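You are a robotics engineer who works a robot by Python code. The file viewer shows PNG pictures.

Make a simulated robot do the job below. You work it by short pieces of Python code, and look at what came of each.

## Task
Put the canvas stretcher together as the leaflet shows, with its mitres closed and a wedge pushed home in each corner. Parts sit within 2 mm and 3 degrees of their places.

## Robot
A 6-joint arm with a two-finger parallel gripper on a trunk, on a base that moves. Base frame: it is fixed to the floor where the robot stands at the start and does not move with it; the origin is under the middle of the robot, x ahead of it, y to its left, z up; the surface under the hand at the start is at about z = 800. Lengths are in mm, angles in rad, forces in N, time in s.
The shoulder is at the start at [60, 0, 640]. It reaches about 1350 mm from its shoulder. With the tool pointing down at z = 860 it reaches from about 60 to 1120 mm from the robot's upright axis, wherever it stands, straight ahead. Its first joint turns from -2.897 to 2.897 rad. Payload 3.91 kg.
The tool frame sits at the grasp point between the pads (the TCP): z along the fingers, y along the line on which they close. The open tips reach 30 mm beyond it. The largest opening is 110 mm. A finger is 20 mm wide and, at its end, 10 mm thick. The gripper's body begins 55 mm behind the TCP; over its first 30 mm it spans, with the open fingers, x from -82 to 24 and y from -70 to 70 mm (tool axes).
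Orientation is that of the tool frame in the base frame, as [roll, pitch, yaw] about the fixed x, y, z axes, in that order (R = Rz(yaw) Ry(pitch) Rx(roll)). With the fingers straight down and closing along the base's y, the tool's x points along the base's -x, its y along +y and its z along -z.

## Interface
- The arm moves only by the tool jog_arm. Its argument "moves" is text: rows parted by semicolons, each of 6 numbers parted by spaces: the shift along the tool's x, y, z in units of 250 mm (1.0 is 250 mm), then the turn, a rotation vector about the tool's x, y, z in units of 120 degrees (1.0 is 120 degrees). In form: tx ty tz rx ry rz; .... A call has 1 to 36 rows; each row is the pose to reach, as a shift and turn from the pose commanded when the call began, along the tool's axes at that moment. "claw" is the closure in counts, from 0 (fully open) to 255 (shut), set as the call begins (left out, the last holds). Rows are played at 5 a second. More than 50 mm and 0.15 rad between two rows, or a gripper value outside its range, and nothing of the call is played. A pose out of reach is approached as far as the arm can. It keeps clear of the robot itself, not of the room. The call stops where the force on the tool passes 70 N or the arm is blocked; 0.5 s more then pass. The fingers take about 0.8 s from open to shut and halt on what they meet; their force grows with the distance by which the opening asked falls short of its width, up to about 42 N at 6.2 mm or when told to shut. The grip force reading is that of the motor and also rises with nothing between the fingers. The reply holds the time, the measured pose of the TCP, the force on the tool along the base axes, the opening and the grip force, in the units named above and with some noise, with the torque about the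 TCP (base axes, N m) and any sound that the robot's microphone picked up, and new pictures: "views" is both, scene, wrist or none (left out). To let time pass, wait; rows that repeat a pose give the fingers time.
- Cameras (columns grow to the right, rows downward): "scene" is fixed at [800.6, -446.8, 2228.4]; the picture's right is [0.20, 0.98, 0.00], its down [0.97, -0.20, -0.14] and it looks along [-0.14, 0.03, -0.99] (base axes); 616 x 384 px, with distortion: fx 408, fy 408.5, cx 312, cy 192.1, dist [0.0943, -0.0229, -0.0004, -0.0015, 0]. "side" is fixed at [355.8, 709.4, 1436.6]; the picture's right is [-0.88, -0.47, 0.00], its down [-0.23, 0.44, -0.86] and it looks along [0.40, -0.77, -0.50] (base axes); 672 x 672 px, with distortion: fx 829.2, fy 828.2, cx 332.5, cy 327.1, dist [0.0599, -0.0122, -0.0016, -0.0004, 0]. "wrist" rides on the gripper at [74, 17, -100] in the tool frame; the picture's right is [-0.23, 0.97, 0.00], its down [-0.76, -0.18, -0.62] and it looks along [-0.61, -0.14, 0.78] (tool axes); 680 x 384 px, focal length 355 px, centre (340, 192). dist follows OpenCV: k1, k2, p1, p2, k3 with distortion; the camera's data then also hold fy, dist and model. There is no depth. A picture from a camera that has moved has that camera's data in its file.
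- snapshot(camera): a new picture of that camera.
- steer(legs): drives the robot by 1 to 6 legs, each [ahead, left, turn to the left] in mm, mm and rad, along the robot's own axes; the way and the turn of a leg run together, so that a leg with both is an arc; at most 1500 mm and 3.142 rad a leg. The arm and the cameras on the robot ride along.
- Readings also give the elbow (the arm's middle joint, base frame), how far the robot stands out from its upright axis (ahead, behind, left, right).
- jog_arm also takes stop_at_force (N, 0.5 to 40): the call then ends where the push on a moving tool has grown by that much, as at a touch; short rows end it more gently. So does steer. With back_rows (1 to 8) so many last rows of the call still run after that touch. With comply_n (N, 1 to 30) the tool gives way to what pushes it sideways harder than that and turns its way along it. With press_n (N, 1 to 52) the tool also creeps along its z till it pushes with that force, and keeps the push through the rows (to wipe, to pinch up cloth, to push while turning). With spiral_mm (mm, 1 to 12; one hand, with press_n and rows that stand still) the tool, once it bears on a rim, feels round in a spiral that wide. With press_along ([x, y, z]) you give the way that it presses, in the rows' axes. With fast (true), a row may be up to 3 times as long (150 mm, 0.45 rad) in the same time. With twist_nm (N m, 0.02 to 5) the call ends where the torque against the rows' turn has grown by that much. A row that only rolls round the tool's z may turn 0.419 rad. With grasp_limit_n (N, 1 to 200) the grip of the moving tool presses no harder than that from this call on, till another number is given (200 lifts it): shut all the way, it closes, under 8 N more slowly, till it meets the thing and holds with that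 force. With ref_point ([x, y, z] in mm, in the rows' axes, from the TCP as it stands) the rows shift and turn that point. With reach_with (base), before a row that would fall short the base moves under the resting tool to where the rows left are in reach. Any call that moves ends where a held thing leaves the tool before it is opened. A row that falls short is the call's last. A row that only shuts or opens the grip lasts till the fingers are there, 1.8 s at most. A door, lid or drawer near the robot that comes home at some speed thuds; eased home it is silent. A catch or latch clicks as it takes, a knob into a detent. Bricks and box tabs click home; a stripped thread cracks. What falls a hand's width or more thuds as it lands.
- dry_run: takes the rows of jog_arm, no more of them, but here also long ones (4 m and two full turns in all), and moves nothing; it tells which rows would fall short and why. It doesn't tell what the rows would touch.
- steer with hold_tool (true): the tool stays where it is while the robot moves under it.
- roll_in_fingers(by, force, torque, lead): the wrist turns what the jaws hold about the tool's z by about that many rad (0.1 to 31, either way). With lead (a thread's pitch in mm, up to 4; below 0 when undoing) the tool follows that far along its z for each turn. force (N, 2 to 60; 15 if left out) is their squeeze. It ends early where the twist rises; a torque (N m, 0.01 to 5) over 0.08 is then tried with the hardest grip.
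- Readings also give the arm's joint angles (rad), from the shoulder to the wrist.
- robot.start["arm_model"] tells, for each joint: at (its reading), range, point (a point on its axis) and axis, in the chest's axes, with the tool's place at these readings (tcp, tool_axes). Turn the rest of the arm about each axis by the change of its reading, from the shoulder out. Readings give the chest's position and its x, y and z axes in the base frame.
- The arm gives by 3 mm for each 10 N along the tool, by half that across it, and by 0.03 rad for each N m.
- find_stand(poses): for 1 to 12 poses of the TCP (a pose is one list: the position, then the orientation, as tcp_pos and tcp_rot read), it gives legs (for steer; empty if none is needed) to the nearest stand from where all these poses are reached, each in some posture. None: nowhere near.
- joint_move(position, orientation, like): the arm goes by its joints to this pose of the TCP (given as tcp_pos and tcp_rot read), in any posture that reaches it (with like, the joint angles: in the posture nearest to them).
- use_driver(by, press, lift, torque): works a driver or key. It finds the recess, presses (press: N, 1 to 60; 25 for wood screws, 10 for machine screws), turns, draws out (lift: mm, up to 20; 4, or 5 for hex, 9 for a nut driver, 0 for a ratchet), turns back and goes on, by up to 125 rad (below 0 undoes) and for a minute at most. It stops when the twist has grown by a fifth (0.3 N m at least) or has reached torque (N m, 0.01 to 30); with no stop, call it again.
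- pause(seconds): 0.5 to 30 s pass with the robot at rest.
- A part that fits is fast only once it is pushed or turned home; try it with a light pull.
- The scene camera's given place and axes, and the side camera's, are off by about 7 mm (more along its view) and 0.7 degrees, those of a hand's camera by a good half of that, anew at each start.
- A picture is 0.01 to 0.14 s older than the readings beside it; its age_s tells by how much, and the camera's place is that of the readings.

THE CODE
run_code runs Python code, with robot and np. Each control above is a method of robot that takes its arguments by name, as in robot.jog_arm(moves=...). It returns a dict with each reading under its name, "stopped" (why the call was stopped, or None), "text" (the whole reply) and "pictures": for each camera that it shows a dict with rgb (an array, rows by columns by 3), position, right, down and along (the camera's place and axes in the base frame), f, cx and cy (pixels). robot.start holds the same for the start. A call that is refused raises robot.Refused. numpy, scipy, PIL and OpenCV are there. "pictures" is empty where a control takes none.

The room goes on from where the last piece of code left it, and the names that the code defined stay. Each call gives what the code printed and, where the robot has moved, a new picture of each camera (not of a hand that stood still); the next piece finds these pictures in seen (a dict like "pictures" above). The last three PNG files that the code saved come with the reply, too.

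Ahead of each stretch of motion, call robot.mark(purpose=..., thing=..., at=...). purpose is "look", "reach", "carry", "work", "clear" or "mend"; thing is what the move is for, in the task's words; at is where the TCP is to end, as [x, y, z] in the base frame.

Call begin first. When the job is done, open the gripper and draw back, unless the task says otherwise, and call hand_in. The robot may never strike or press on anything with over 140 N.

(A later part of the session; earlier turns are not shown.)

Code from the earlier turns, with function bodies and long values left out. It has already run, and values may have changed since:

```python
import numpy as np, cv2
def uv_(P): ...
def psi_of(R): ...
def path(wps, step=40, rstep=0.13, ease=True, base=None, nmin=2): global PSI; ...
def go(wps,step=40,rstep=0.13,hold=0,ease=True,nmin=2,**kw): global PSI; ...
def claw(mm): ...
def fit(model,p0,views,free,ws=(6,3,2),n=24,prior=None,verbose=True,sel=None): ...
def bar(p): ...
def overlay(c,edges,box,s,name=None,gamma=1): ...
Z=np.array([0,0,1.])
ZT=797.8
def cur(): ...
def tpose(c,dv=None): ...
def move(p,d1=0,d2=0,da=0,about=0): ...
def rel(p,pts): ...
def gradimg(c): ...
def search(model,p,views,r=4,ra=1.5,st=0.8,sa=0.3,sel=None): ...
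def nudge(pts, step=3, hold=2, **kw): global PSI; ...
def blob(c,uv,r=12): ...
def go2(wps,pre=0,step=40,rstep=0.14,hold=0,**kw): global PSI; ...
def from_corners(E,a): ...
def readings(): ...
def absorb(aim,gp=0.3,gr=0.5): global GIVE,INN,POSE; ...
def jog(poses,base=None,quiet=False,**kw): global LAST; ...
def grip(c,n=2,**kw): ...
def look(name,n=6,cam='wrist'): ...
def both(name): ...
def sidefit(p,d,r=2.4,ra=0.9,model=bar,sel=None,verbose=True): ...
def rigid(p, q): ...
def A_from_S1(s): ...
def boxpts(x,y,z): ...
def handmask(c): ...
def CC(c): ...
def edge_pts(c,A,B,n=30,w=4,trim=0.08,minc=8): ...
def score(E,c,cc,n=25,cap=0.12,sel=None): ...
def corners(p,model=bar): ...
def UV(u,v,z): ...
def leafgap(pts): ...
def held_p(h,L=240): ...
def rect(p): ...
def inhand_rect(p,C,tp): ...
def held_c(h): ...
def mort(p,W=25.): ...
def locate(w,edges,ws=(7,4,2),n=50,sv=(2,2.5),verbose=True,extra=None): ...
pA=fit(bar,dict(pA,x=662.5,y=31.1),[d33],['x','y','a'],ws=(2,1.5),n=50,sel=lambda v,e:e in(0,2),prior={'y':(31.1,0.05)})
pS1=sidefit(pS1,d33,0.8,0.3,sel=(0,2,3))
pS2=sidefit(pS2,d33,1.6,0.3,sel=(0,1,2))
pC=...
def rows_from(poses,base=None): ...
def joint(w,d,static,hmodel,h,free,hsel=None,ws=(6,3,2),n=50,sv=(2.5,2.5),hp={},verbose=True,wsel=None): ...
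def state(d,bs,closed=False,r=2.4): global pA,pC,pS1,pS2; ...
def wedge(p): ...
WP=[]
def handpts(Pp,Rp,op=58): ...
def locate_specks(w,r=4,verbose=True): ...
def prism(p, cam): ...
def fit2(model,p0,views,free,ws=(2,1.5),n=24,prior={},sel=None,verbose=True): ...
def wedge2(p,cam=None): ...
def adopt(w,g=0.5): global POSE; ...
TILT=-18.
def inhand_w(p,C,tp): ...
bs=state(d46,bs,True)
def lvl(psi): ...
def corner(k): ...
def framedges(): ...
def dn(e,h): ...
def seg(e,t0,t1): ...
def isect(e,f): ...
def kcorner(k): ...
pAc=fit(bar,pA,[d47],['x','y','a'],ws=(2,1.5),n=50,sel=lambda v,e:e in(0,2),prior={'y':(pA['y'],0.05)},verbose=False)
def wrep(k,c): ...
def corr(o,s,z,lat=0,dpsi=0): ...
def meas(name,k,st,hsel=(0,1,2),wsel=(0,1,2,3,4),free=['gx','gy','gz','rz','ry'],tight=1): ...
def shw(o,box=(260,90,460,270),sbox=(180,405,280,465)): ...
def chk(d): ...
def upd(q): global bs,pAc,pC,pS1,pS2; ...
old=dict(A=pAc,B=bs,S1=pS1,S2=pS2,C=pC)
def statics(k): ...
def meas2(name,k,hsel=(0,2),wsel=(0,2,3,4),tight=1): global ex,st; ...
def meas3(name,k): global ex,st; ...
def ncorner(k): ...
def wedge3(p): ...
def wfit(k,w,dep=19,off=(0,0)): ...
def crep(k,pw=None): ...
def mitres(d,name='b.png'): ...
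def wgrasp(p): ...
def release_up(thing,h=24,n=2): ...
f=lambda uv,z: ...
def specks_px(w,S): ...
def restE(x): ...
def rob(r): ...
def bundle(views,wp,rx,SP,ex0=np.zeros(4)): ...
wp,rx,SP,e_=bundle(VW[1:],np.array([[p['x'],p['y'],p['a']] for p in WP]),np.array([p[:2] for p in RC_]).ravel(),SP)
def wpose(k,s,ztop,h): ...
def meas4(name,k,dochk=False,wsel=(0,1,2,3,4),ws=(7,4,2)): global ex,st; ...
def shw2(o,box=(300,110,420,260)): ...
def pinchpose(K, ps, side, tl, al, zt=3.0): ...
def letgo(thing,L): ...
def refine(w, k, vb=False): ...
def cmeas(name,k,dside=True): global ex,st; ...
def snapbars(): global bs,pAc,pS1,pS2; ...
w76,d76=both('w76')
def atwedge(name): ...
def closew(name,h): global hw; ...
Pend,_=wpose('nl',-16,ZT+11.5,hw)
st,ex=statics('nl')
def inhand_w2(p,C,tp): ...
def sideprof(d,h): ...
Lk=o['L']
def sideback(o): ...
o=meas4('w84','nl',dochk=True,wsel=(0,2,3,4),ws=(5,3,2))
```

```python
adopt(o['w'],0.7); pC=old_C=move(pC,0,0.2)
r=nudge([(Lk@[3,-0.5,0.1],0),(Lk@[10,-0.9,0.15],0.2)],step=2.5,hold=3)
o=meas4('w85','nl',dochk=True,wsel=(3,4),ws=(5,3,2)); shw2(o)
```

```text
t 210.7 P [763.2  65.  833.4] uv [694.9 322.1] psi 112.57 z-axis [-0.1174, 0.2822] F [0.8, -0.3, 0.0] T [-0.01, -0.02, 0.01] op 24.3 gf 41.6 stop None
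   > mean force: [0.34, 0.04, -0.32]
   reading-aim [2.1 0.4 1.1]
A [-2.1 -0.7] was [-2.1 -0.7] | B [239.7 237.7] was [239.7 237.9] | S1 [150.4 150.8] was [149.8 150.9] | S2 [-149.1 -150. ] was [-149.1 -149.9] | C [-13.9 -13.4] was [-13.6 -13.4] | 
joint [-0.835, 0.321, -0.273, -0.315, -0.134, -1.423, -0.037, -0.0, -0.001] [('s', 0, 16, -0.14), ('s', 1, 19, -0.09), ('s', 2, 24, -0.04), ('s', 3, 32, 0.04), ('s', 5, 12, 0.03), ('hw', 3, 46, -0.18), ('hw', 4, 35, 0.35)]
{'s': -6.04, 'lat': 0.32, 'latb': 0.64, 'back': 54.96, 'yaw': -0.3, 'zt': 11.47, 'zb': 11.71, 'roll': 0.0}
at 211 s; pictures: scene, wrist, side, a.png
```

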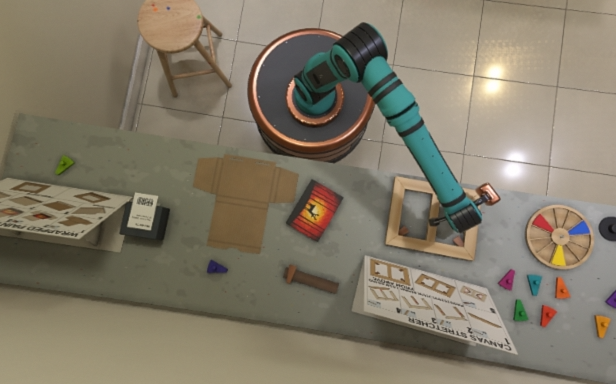

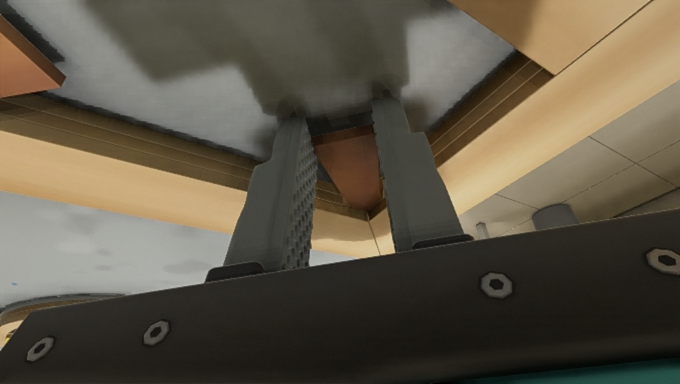

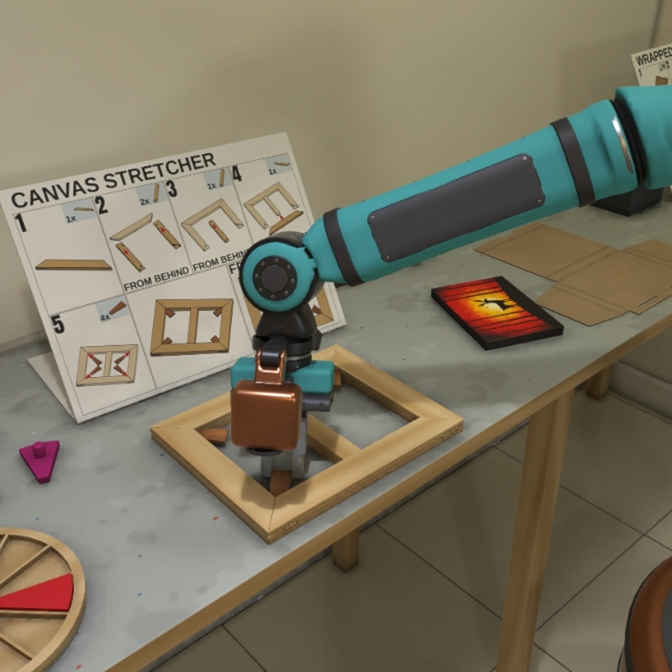

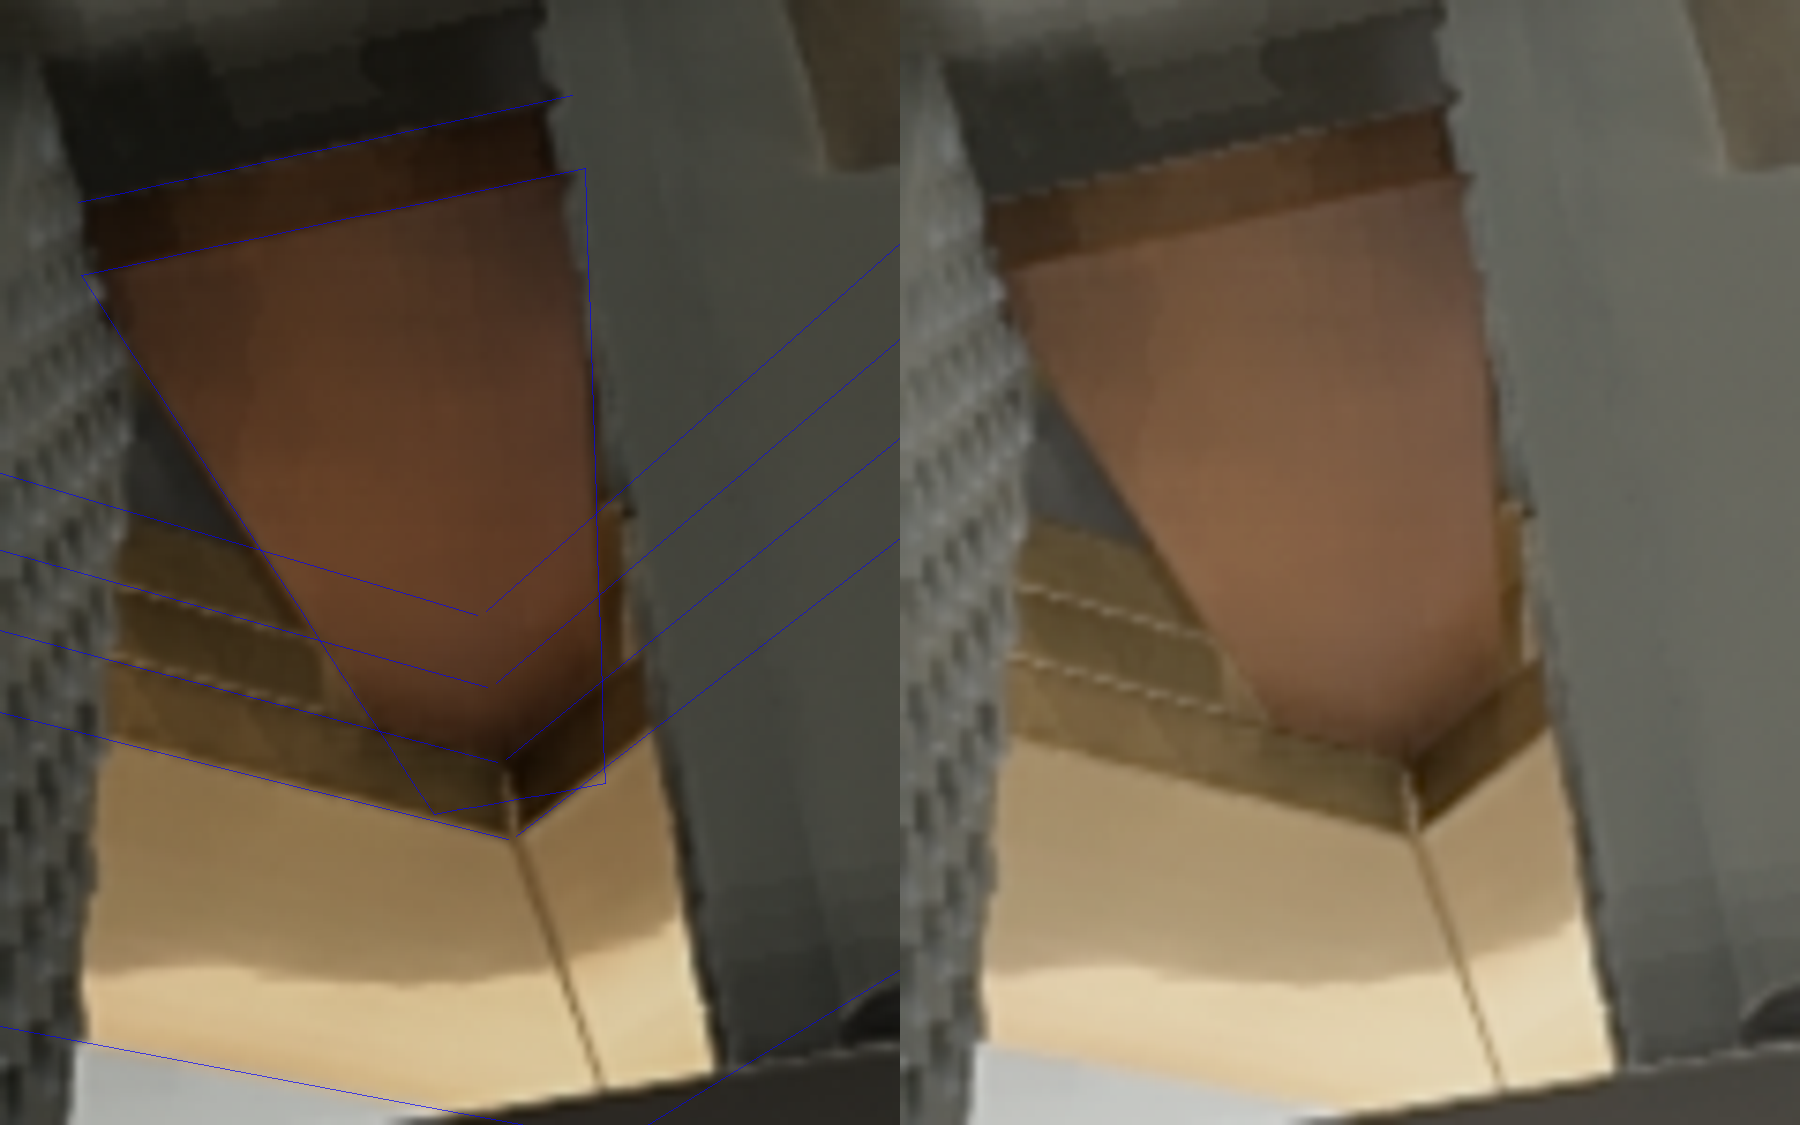

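```python
adopt(o['w'],0.7)
r=nudge([(Lk@[10,-0.4,-0.1],0)],step=2.5,hold=2)
o=meas4('w86','nl',dochk=True,wsel=(3,4),ws=(5,3,2)); shw2(o)
```

```text
t 212.2 P [759.4  74.4 833.3] uv [688.2 329.7] psi 112.52 z-axis [-0.1169, 0.2823] F [-0.2, 0.1, 0.4] T [0.04, 0.01, -0.01] op 24.3 gf 42.9 stop None
   > mean force: [0.47, -0.48, 0.74]
   reading-aim [ 1.5 -0.4  0.6]
A [-2.  -0.8] was [-2.1 -0.7] | B [239.7 237.8] was [239.7 237.7] | S1 [151.4 150.7] was [150.4 150.8] | S2 [-149. -150.] was [-149.1 -150. ] | C [-13.9 -13.4] was [-13.9 -13.4] | 
joint [-0.79, -0.234, -0.436, -0.155, -0.764, -2.31, -0.046, -0.0, -0.001] [('s', 0, 15, -0.33), ('s', 1, 16, -0.14), ('s', 2, 25, -0.01), ('s', 3, 30, -0.02), ('s', 5, 6, 0.13), ('hw', 3, 46, -0.13), ('hw', 4, 31, 0.33)]
{'s': -15.07, 'lat': 0.6, 'latb': 0.9, 'back': 45.93, 'yaw': -0.28, 'zt': 11.18, 'zb': 11.43, 'roll': -0.02}
at 212 s; pictures: scene, wrist, side, a.png
```

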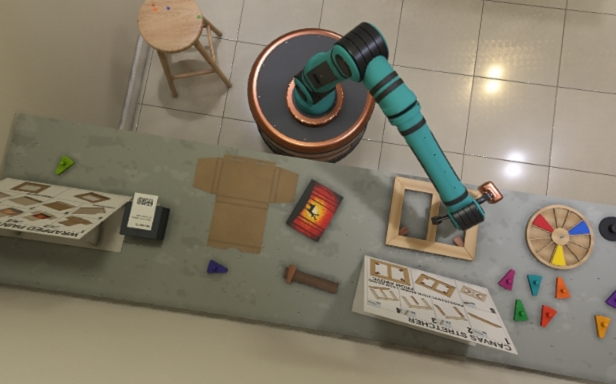

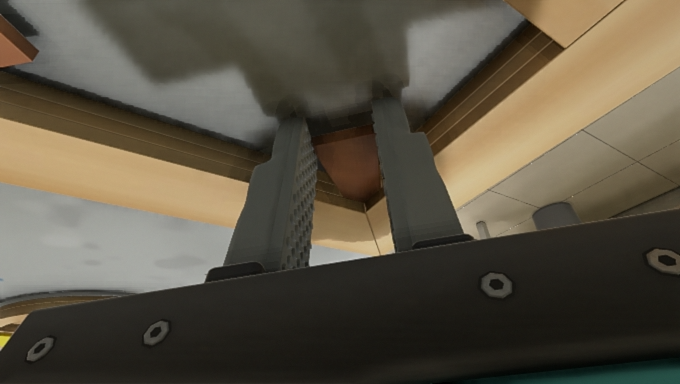

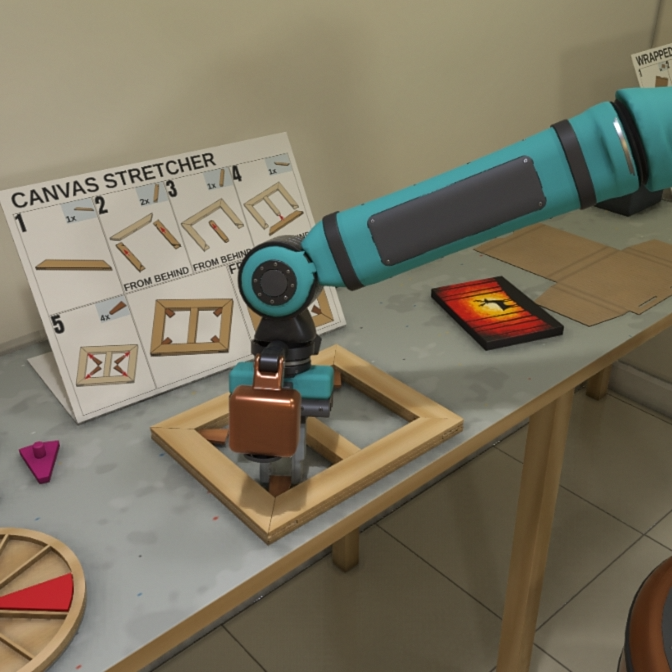

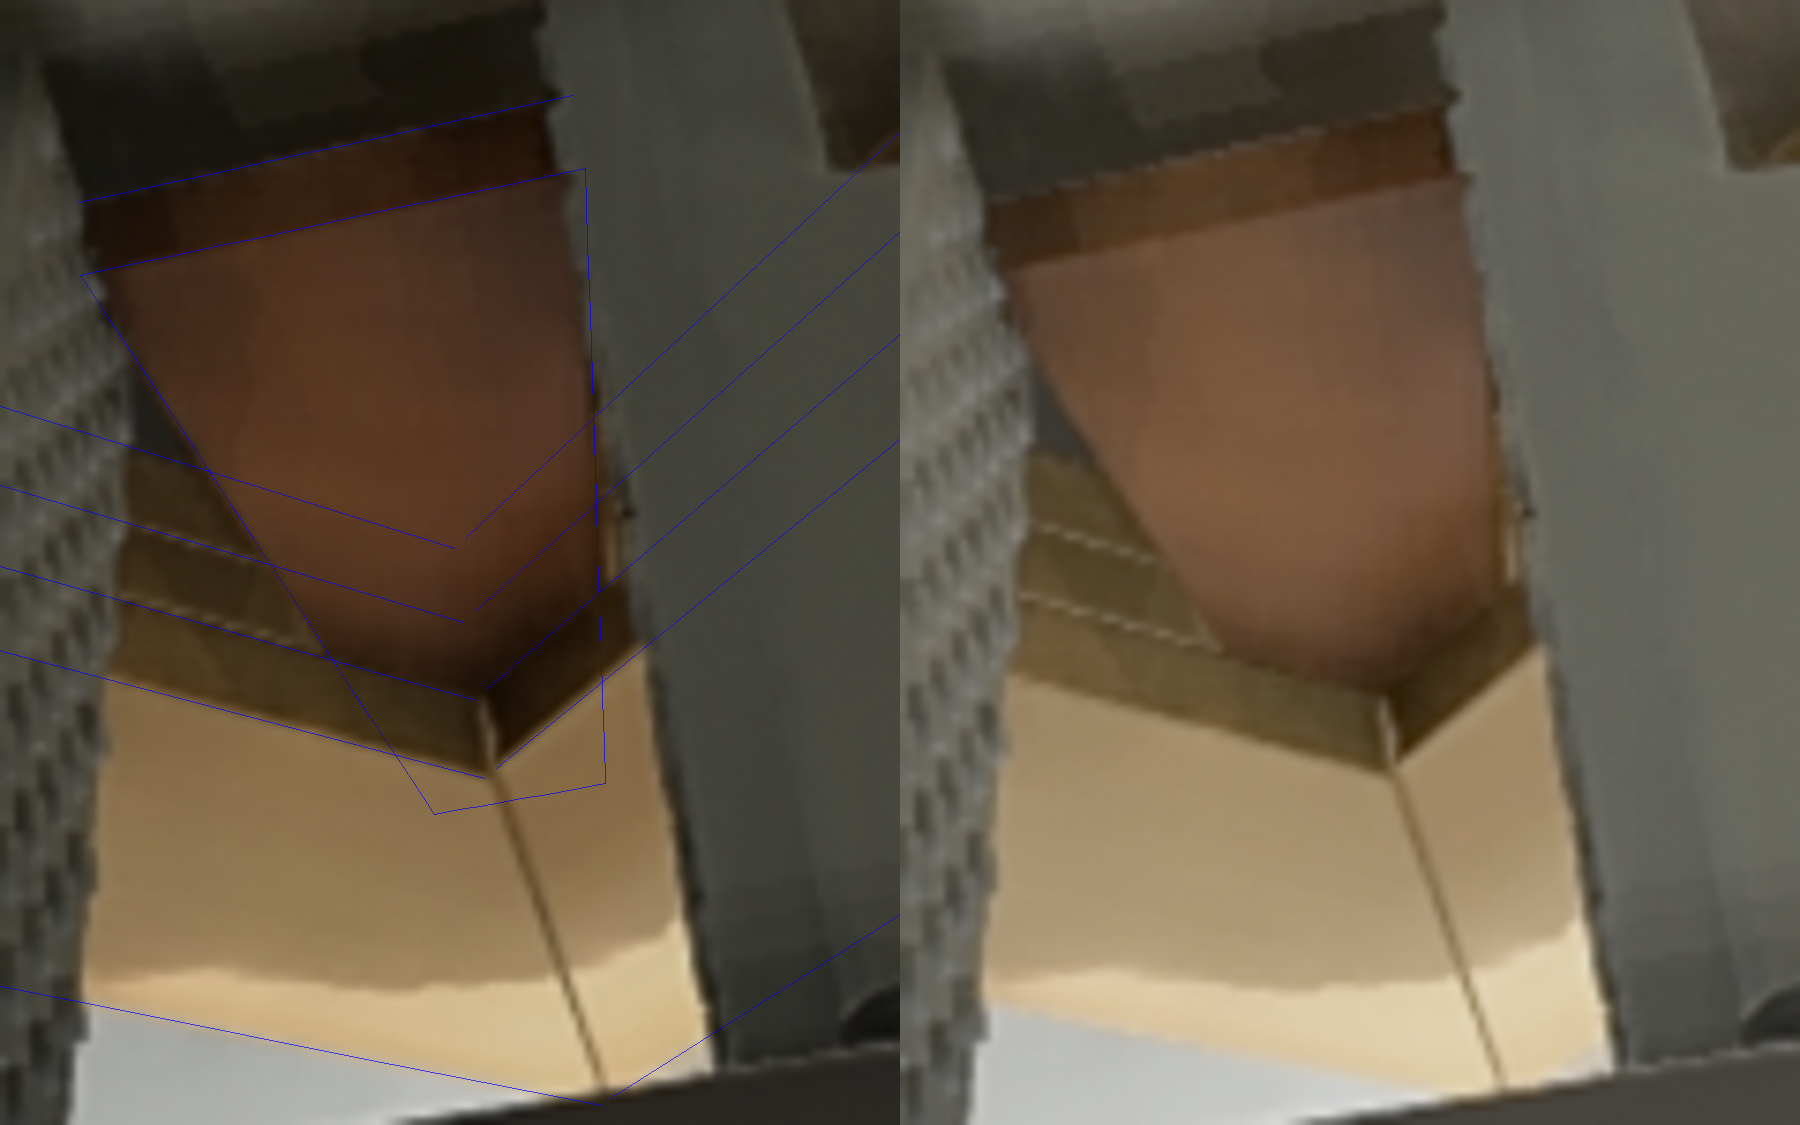

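```python
adopt(o['w'],0.7)
K,ps=kcorner('nl'); Kn,psn=ncorner('nl'); Lk=lvl(psn); P0,R0=cur()
r=letgo('third wedge',Lk)
Pp=pinchpose(K,ps,-90,0,4.5); Hc=Pp+Z*23
robot.mark(purpose='reach',thing='third wedge and its corner, to press the wedge home',at=[float(x) for x in Pp])
r=go([((P0+Hc)/2*[1,1,0]+Z*864,ps-45,-10),(Hc,ps-90,0)],claw=0,hold=1)
w87,d87=cmeas('w87','nl'); pw=wfit('nl',w87,15); crep('nl',pw)
overlay(w87,framedges()+wedge(pw),(190,40,520,220),5.5,'a.png')
```

```text
t 214.0 P [761.1  70.2 855.3] uv [691.2 326.2] psi 112.58 z-axis [-0.1177, 0.282] F [0.2, 0.7, 0.6] T [0.02, 0.01, 0.0] op 31.4 gf 0.0 stop None
   reading-aim [ 2.  -1.3  0.8]
t 217.3 P [737.2 127.3 855.4] uv [649.2 371.8] psi 23.45 z-axis [-0.0012, 0.0014] F [0.8, 0.1, 0.7] T [-0.01, 0.0, 0.01] op 110.1 gf 0.1 stop None
   reading-aim [1.9 0.9 0.6]
A [-2.2 -0.7] was [-2.  -0.8] | B [236.3 238.5] was [239.7 237.8] | S1 [151.6 150.5] was [151.4 150.7] | S2 [-149.1 -149.9] was [-149. -150.] | C [-13.9 -13.3] was [-13.9 -13.4] | 
locate [-0.5  0.5  0.3  2.3  1.7  1.6] [(0, 6, 0.03), (1, 18, 0.01), (2, 24, 0.1), (3, 35, 0.01), (5, 48, 0.0)]
mitre gap 0.62 (dark area 0.37) at lat 0.80
long inner,tip (along,lat): [[-0.1, 0.4], [53.7, 0.2]]
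short inner,tip (along,lat): [[1.5, -0.2], [55.3, -0.5]]
tcp [ 6.2 -0.9 38.6] 56.5 23.54
A [[-2.2, -150.0], [-0.7, 150.0], [37.1, 111.8], [36.0, -112.2]]
B [[236.3, 150.4], [238.5, -149.6], [200.3, -111.9], [198.6, 112.1]]
S1 [[-1.4, 151.6], [238.6, 150.5], [200.5, 112.7], [36.5, 113.4]]
S2 [[237.9, -149.1], [-2.1, -149.9], [35.8, -111.7], [199.8, -111.3]]
{'x': 755.61, 'y': 81.32, 'z': 809.83, 'a': 113.04, 'L': 61.0, 'W': 26.0, 'T': 12.0}
   [(0, 0, 30, -0.02), (0, 1, 30, 0.02), (0, 2, 30, 0.01)]
long inner,tip (along,lat): [[-0.1, 0.4], [53.7, 0.2]]
short inner,tip (along,lat): [[1.5, -0.2], [55.3, -0.5]]
wedge back,tip [[-44.0, 0.3], [17.0, -0.2]]
at 217 s; pictures: scene, wrist, side, b.png, a.png
```

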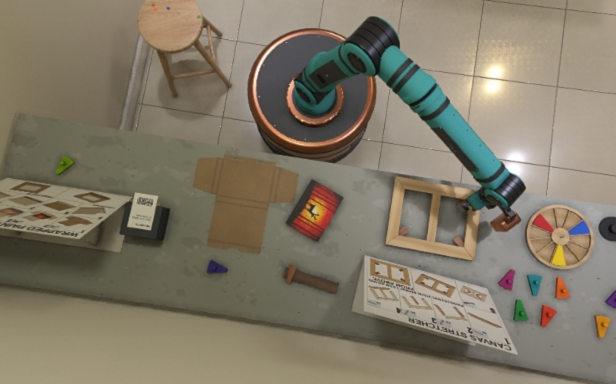

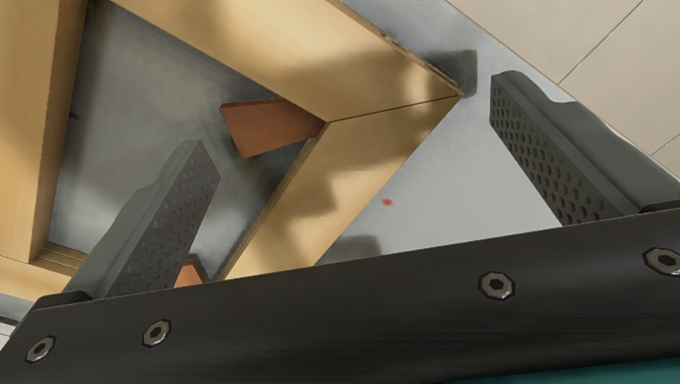

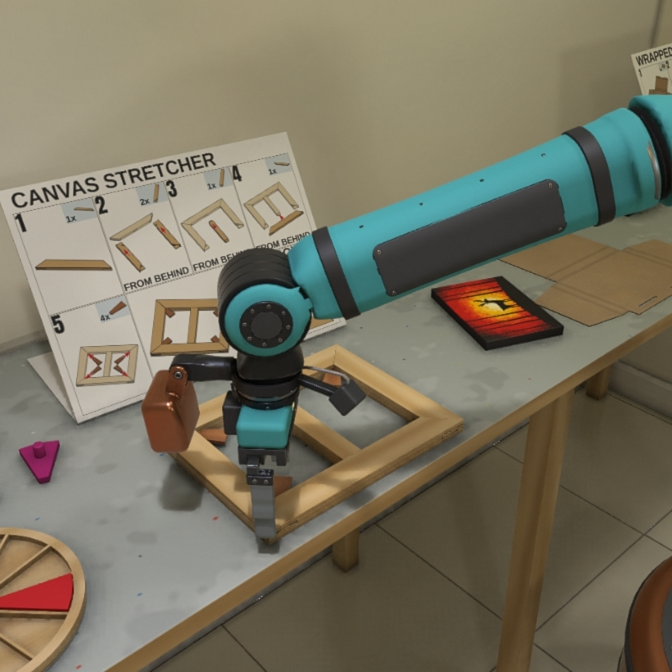

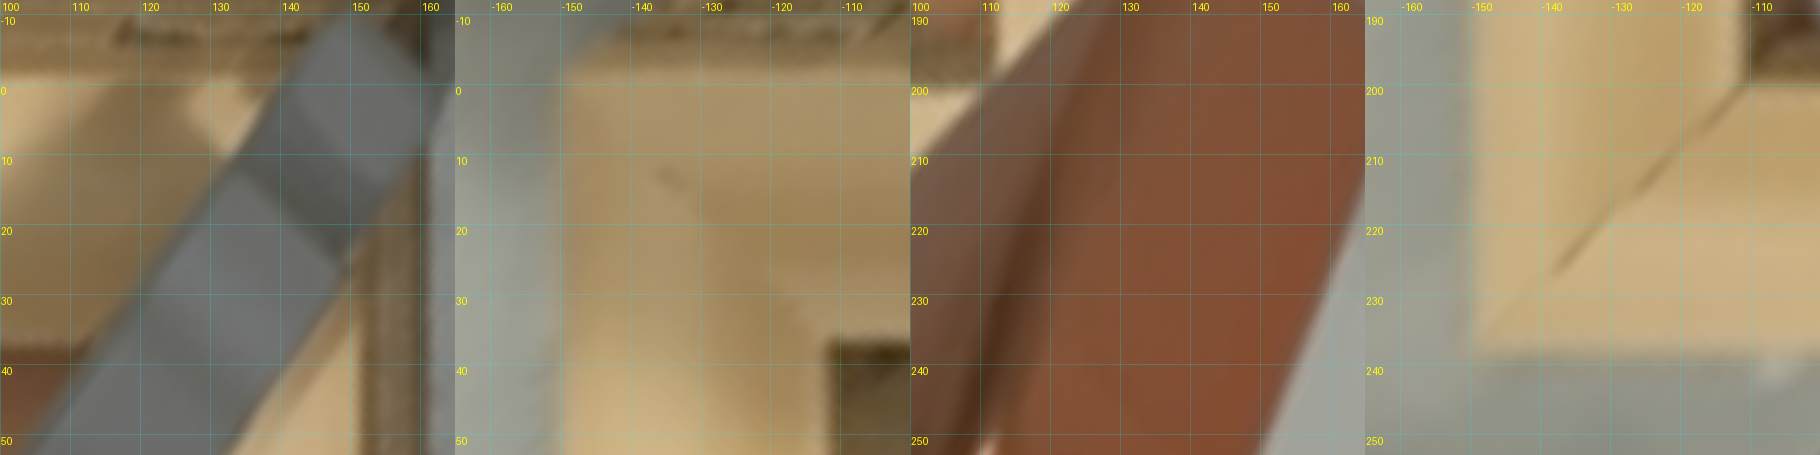

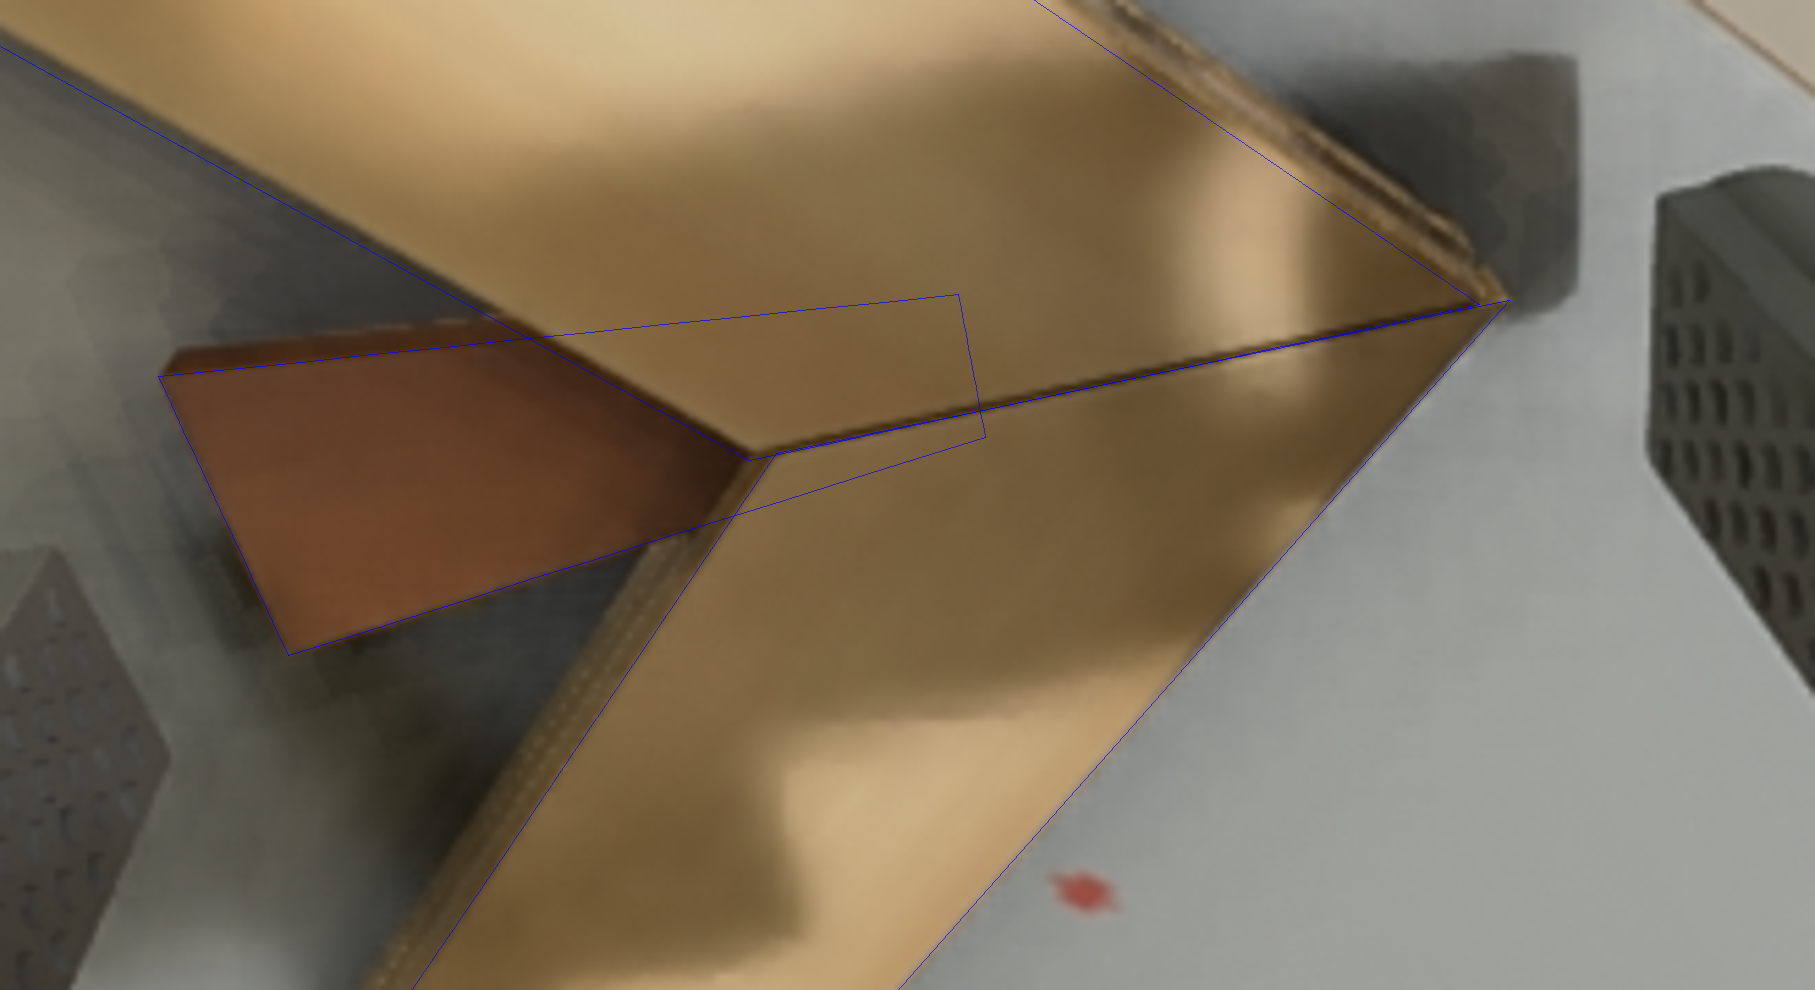

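```python
def framedges(): return bar(bs)+bar(pS1)+bar(pS2)+bar(pAc)+rect(pC)
bs=fit(bar,old['B'],[d76],['x','y','a'],ws=(4,2,1.5),n=50,sel=lambda v,e:e in(0,2),prior={'y':(old['B']['y'],0.05)},verbose=False); print(rel(pA,corners(bs))[:,:2].round(1).tolist())
adopt(w87,0.6)
P,R=tpose(w87)
D=Lk@[0.6,1.6,0]; D[2]=ZT+33.0-P[2]
r=nudge([(D*[1,1,0.25],-0.2),(D*[1,1,0.85],-0.2),(D,-0.2)],step=8,hold=1)
w88=look('w88'); locate(w88,st,ws=(8,4,2)); P,R=tpose(w88); tc=(P-Kn)@Lk; print('tcp',tc.round(1),P[2]-ZT,psi_of(R))
if 6.2<tc[0]<8.2 and 31.5<P[2]-ZT<35.8:
    adopt(w88,0.7)
    robot.mark(purpose='work',thing='press the third wedge home',at=[float(x) for x in cur()[0]])
    r=grip(255,2,grasp_limit_n=15)
    w89,d89=cmeas('w89','nl',dside=False); q=chk(d89)
```

```text
[[239.6, 147.8], [237.7, -152.2], [199.9, -113.9], [201.4, 110.1]]
t 218.5 P [735.3 127.4 832.2] uv [647.3 371.2] psi 23.46 z-axis [-0.0029, 0.003] F [-0.2, -0.4, -0.4] T [0.03, 0.0, 0.0] op 110.1 gf 0.2 stop None
   reading-aim [ 0.3 -0.4  0.4]
locate [-1.1 -0.   0.8  1.9  0.9  0.6] [(0, 10, -0.03), (1, 21, -0.04), (2, 15, 0.08), (3, 18, 0.17), (5, 36, -0.03)]
tcp [ 6.7  1.6 15.9] 33.80462408603012 23.491729746863577
t 223.8 P [734.6 127.5 833. ] uv [646.6 371.1] psi 23.32 z-axis [-0.0023, 0.0023] F [0.6, -0.8, 1.2] T [0.01, -0.03, 0.03] op 92.6 gf 12.1 stop None
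   > mean force: [0.53, 0.06, 1.17]
   reading-aim [0.1 0.5 0.6]
locate [-1.4  0.6  0.9 -0.7  1.  -4.5] [(0, 11, -0.51), (1, 21, -0.13), (2, 15, 0.02), (3, 13, -0.09), (5, 50, 0.04)]
mitre gap 0.74 (dark area 0.45) at lat 0.20
long inner,tip (along,lat): [[0.5, -0.1], [54.2, -0.4]]
short inner,tip (along,lat): [[0.9, -0.9], [54.6, -1.1]]
tcp [ 7.9  2.2 16.8] 34.7 23.06
A [[-2.2, -149.2], [-0.7, 150.8], [37.1, 112.6], [36.0, -111.4]]
B [[239.6, 147.8], [237.7, -152.2], [199.9, -113.9], [201.4, 110.1]]
S1 [[-0.4, 151.6], [239.6, 150.5], [201.4, 112.6], [37.4, 113.4]]
S2 [[237.9, -149.1], [-2.1, -149.9], [35.8, -111.7], [199.8, -111.3]]
A [-2.4 -0.4] was [-2.2 -0.7] | B [235.9 238.6] was [239.6 237.7] | S1 [150.5 150.7] was [151.6 150.5] | S2 [-149.1 -150. ] was [-149.1 -149.9] | C [-13.9 -13.3] was [-13.9 -13.3] |
at 226 s; pictures: scene, wrist, side, a.png, b.png
```

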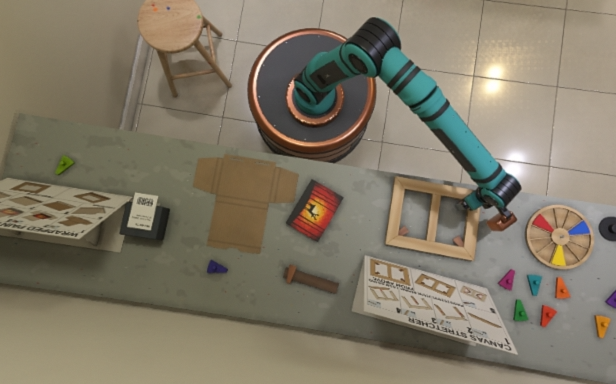

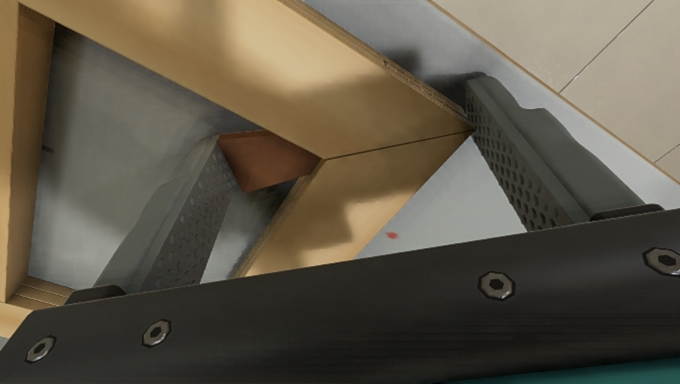

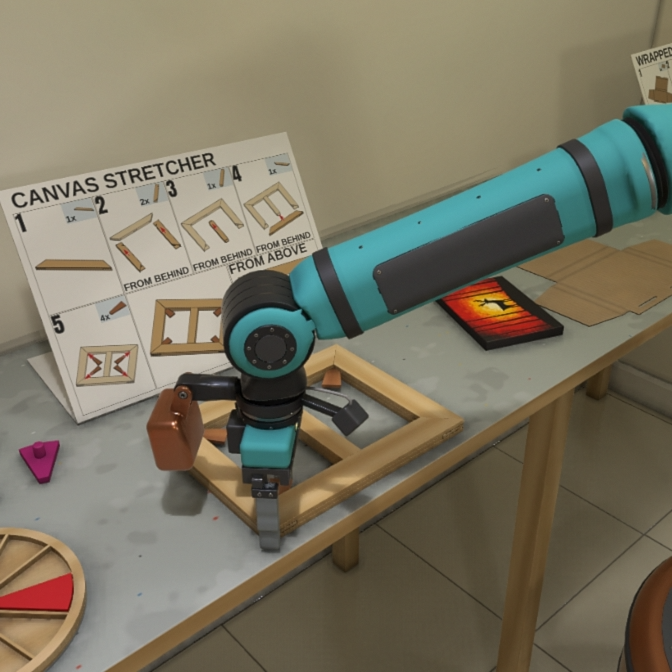

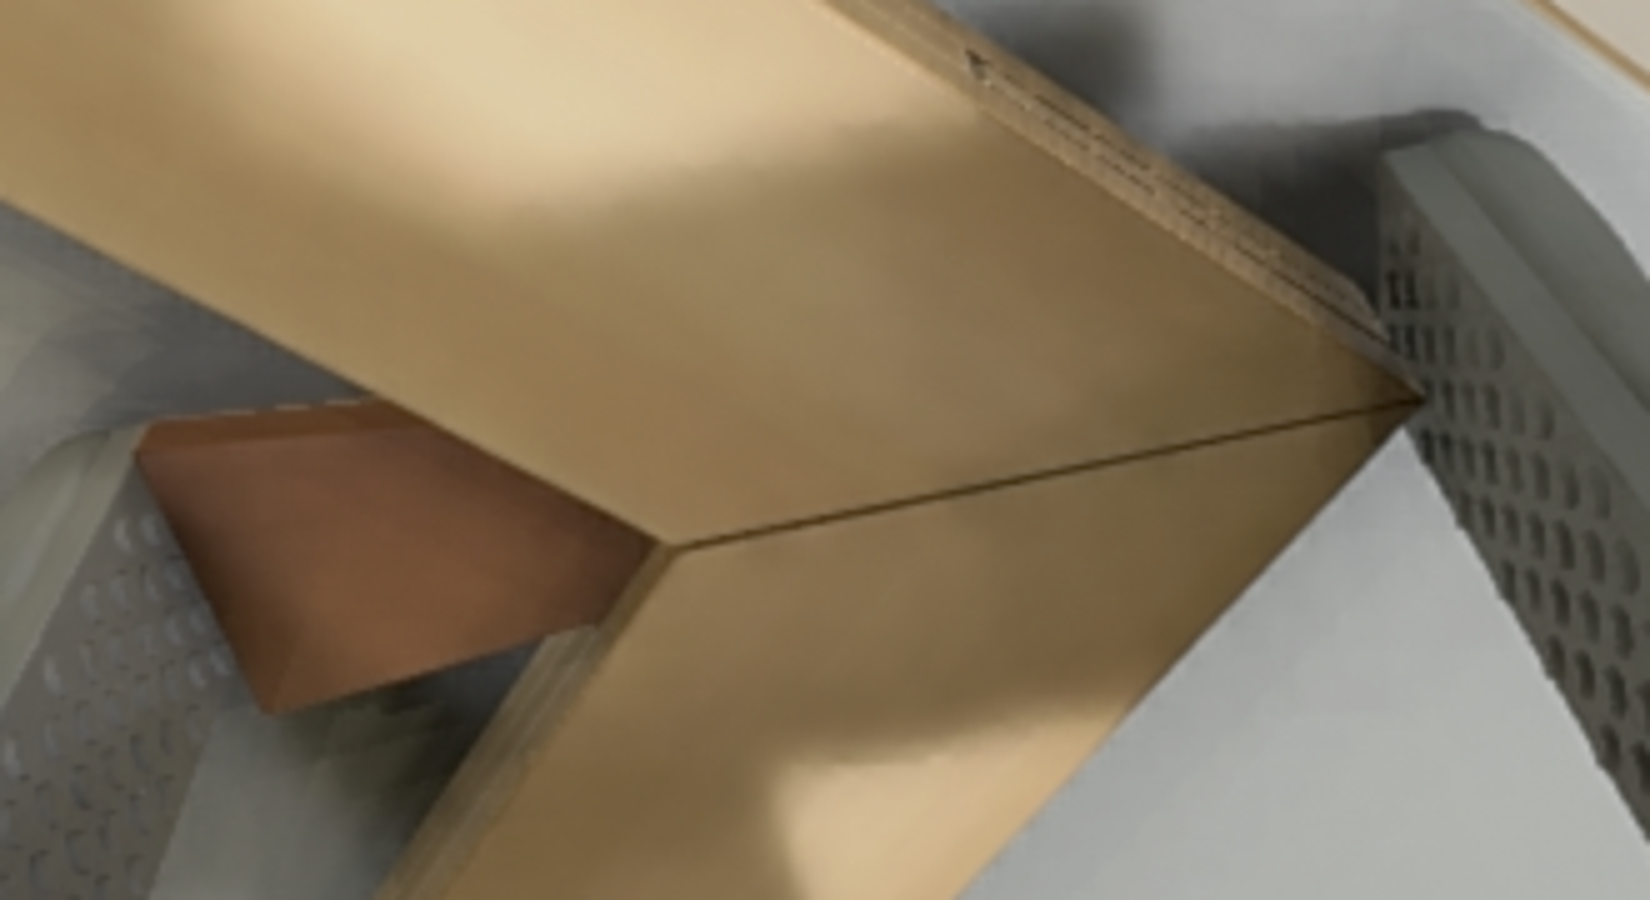

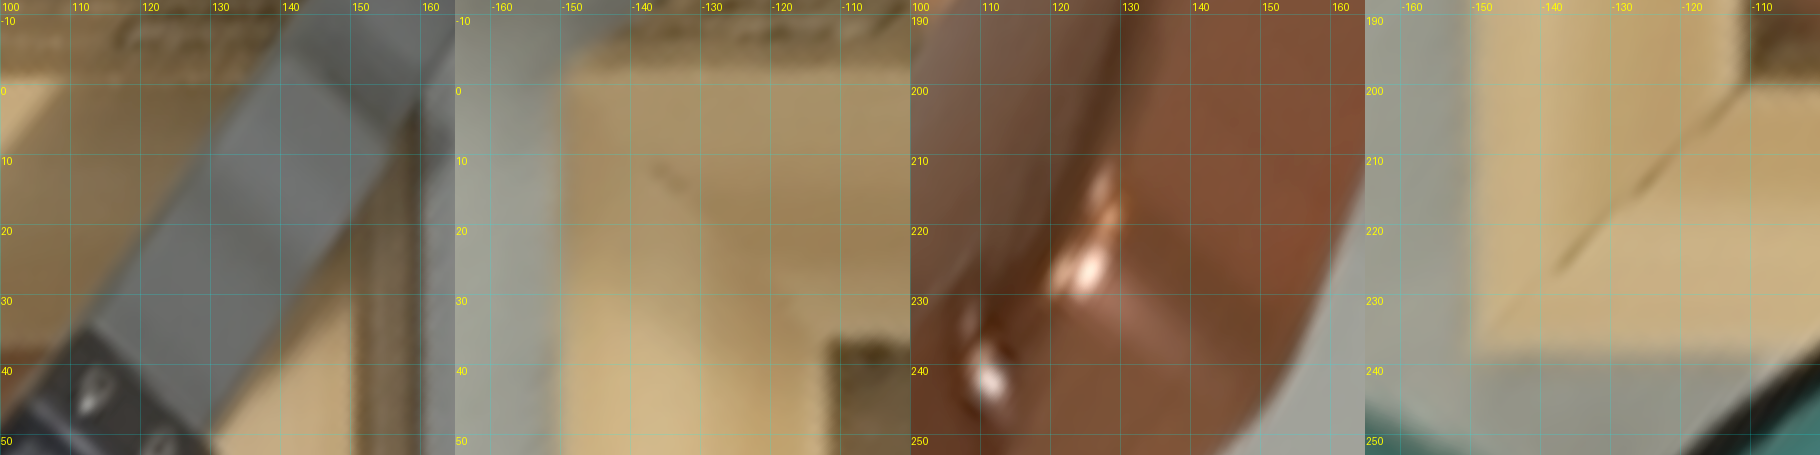

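```python
adopt(w88,0.5)
G=wgrasp(WP[3]); Hh=G+Z*33
P0,R0=cur()
wps=[(UV(680,290,882),16,-5),(UV(810,-30,892),-12,-15),(Hh,WP[3]['a'],TILT)]
poses,_=path(wps,base=(P0+Z*24,R0))
gaps=[int(leafgap(handpts(P,R,80))) for P,R in poses]; print(gaps,np.round(uv_(G)))
assert min(gaps)>20
r=release_up('third wedge, pressed home')
robot.mark(purpose='reach',thing='fourth wedge',at=[float(x) for x in G])
r=go(wps,claw=claw(52),hold=1)
w90,d90=both('w90')
upd(chk(d90)); snapbars(); mitres(d90)
locate(w90,wedge2(WP[3])+restE(rx)[:3],ws=(12,6,3,2),sv=(2,1.2))
print(tpose(w90)[0],cur()[0],Hh)
overlay(w90,wedge2(WP[3])+restE(rx)[:3],(0,0,680,384),2.5,'a.png')
```

```text
[225, 215, 201, 184, 167, 151, 135, 118, 102, 86, 69, 68, 51, 85, 97, 119, 141, 148] [ 957. -201.  839.]
t 227.9 P [734.5 127.4 856.5] uv [646.6 371. ] psi 23.29 z-axis [-0.0028, 0.0015] F [-0.2, -0.2, 0.3] T [0.0, -0.02, -0.02] op 109.7 gf 0.0 stop None
   reading-aim [ 0.3 -0.1 -1.8]
t 232.7 P [ 831.  -515.5  873.4] uv [ 957.2 -200.2] psi -28.08 z-axis [0.2726, -0.1467] F [0.1, -1.0, 0.5] T [0.03, 0.03, -0.02] op 52.8 gf 0.0 stop None
   reading-aim [0.5 1.1 3.1]
A [-2.1 -0.4] was [-2.2 -0.7] | B [240.  237.8] was [239.6 237.7] | S1 [150.4 150.7] was [151.6 150.5] | S2 [-149.1 -149.9] was [-149.1 -149.9] | C [-13.9 -13.2] was [-13.9 -13.3] | 
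locate [  1.1  -0.6  -1.5 -10.  -15.2   2.9] [(0, 50, -0.23), (1, 50, -0.08), (2, 50, -0.04), (3, 50, -0.02), (5, 36, -0.09), (6, 50, -0.23)]
[ 832.1 -516.   871.9] [ 831.  -515.5  873.4] [ 830.8 -516.1  871.9]
at 233 s; pictures: scene, wrist, side, b.png, a.png
```

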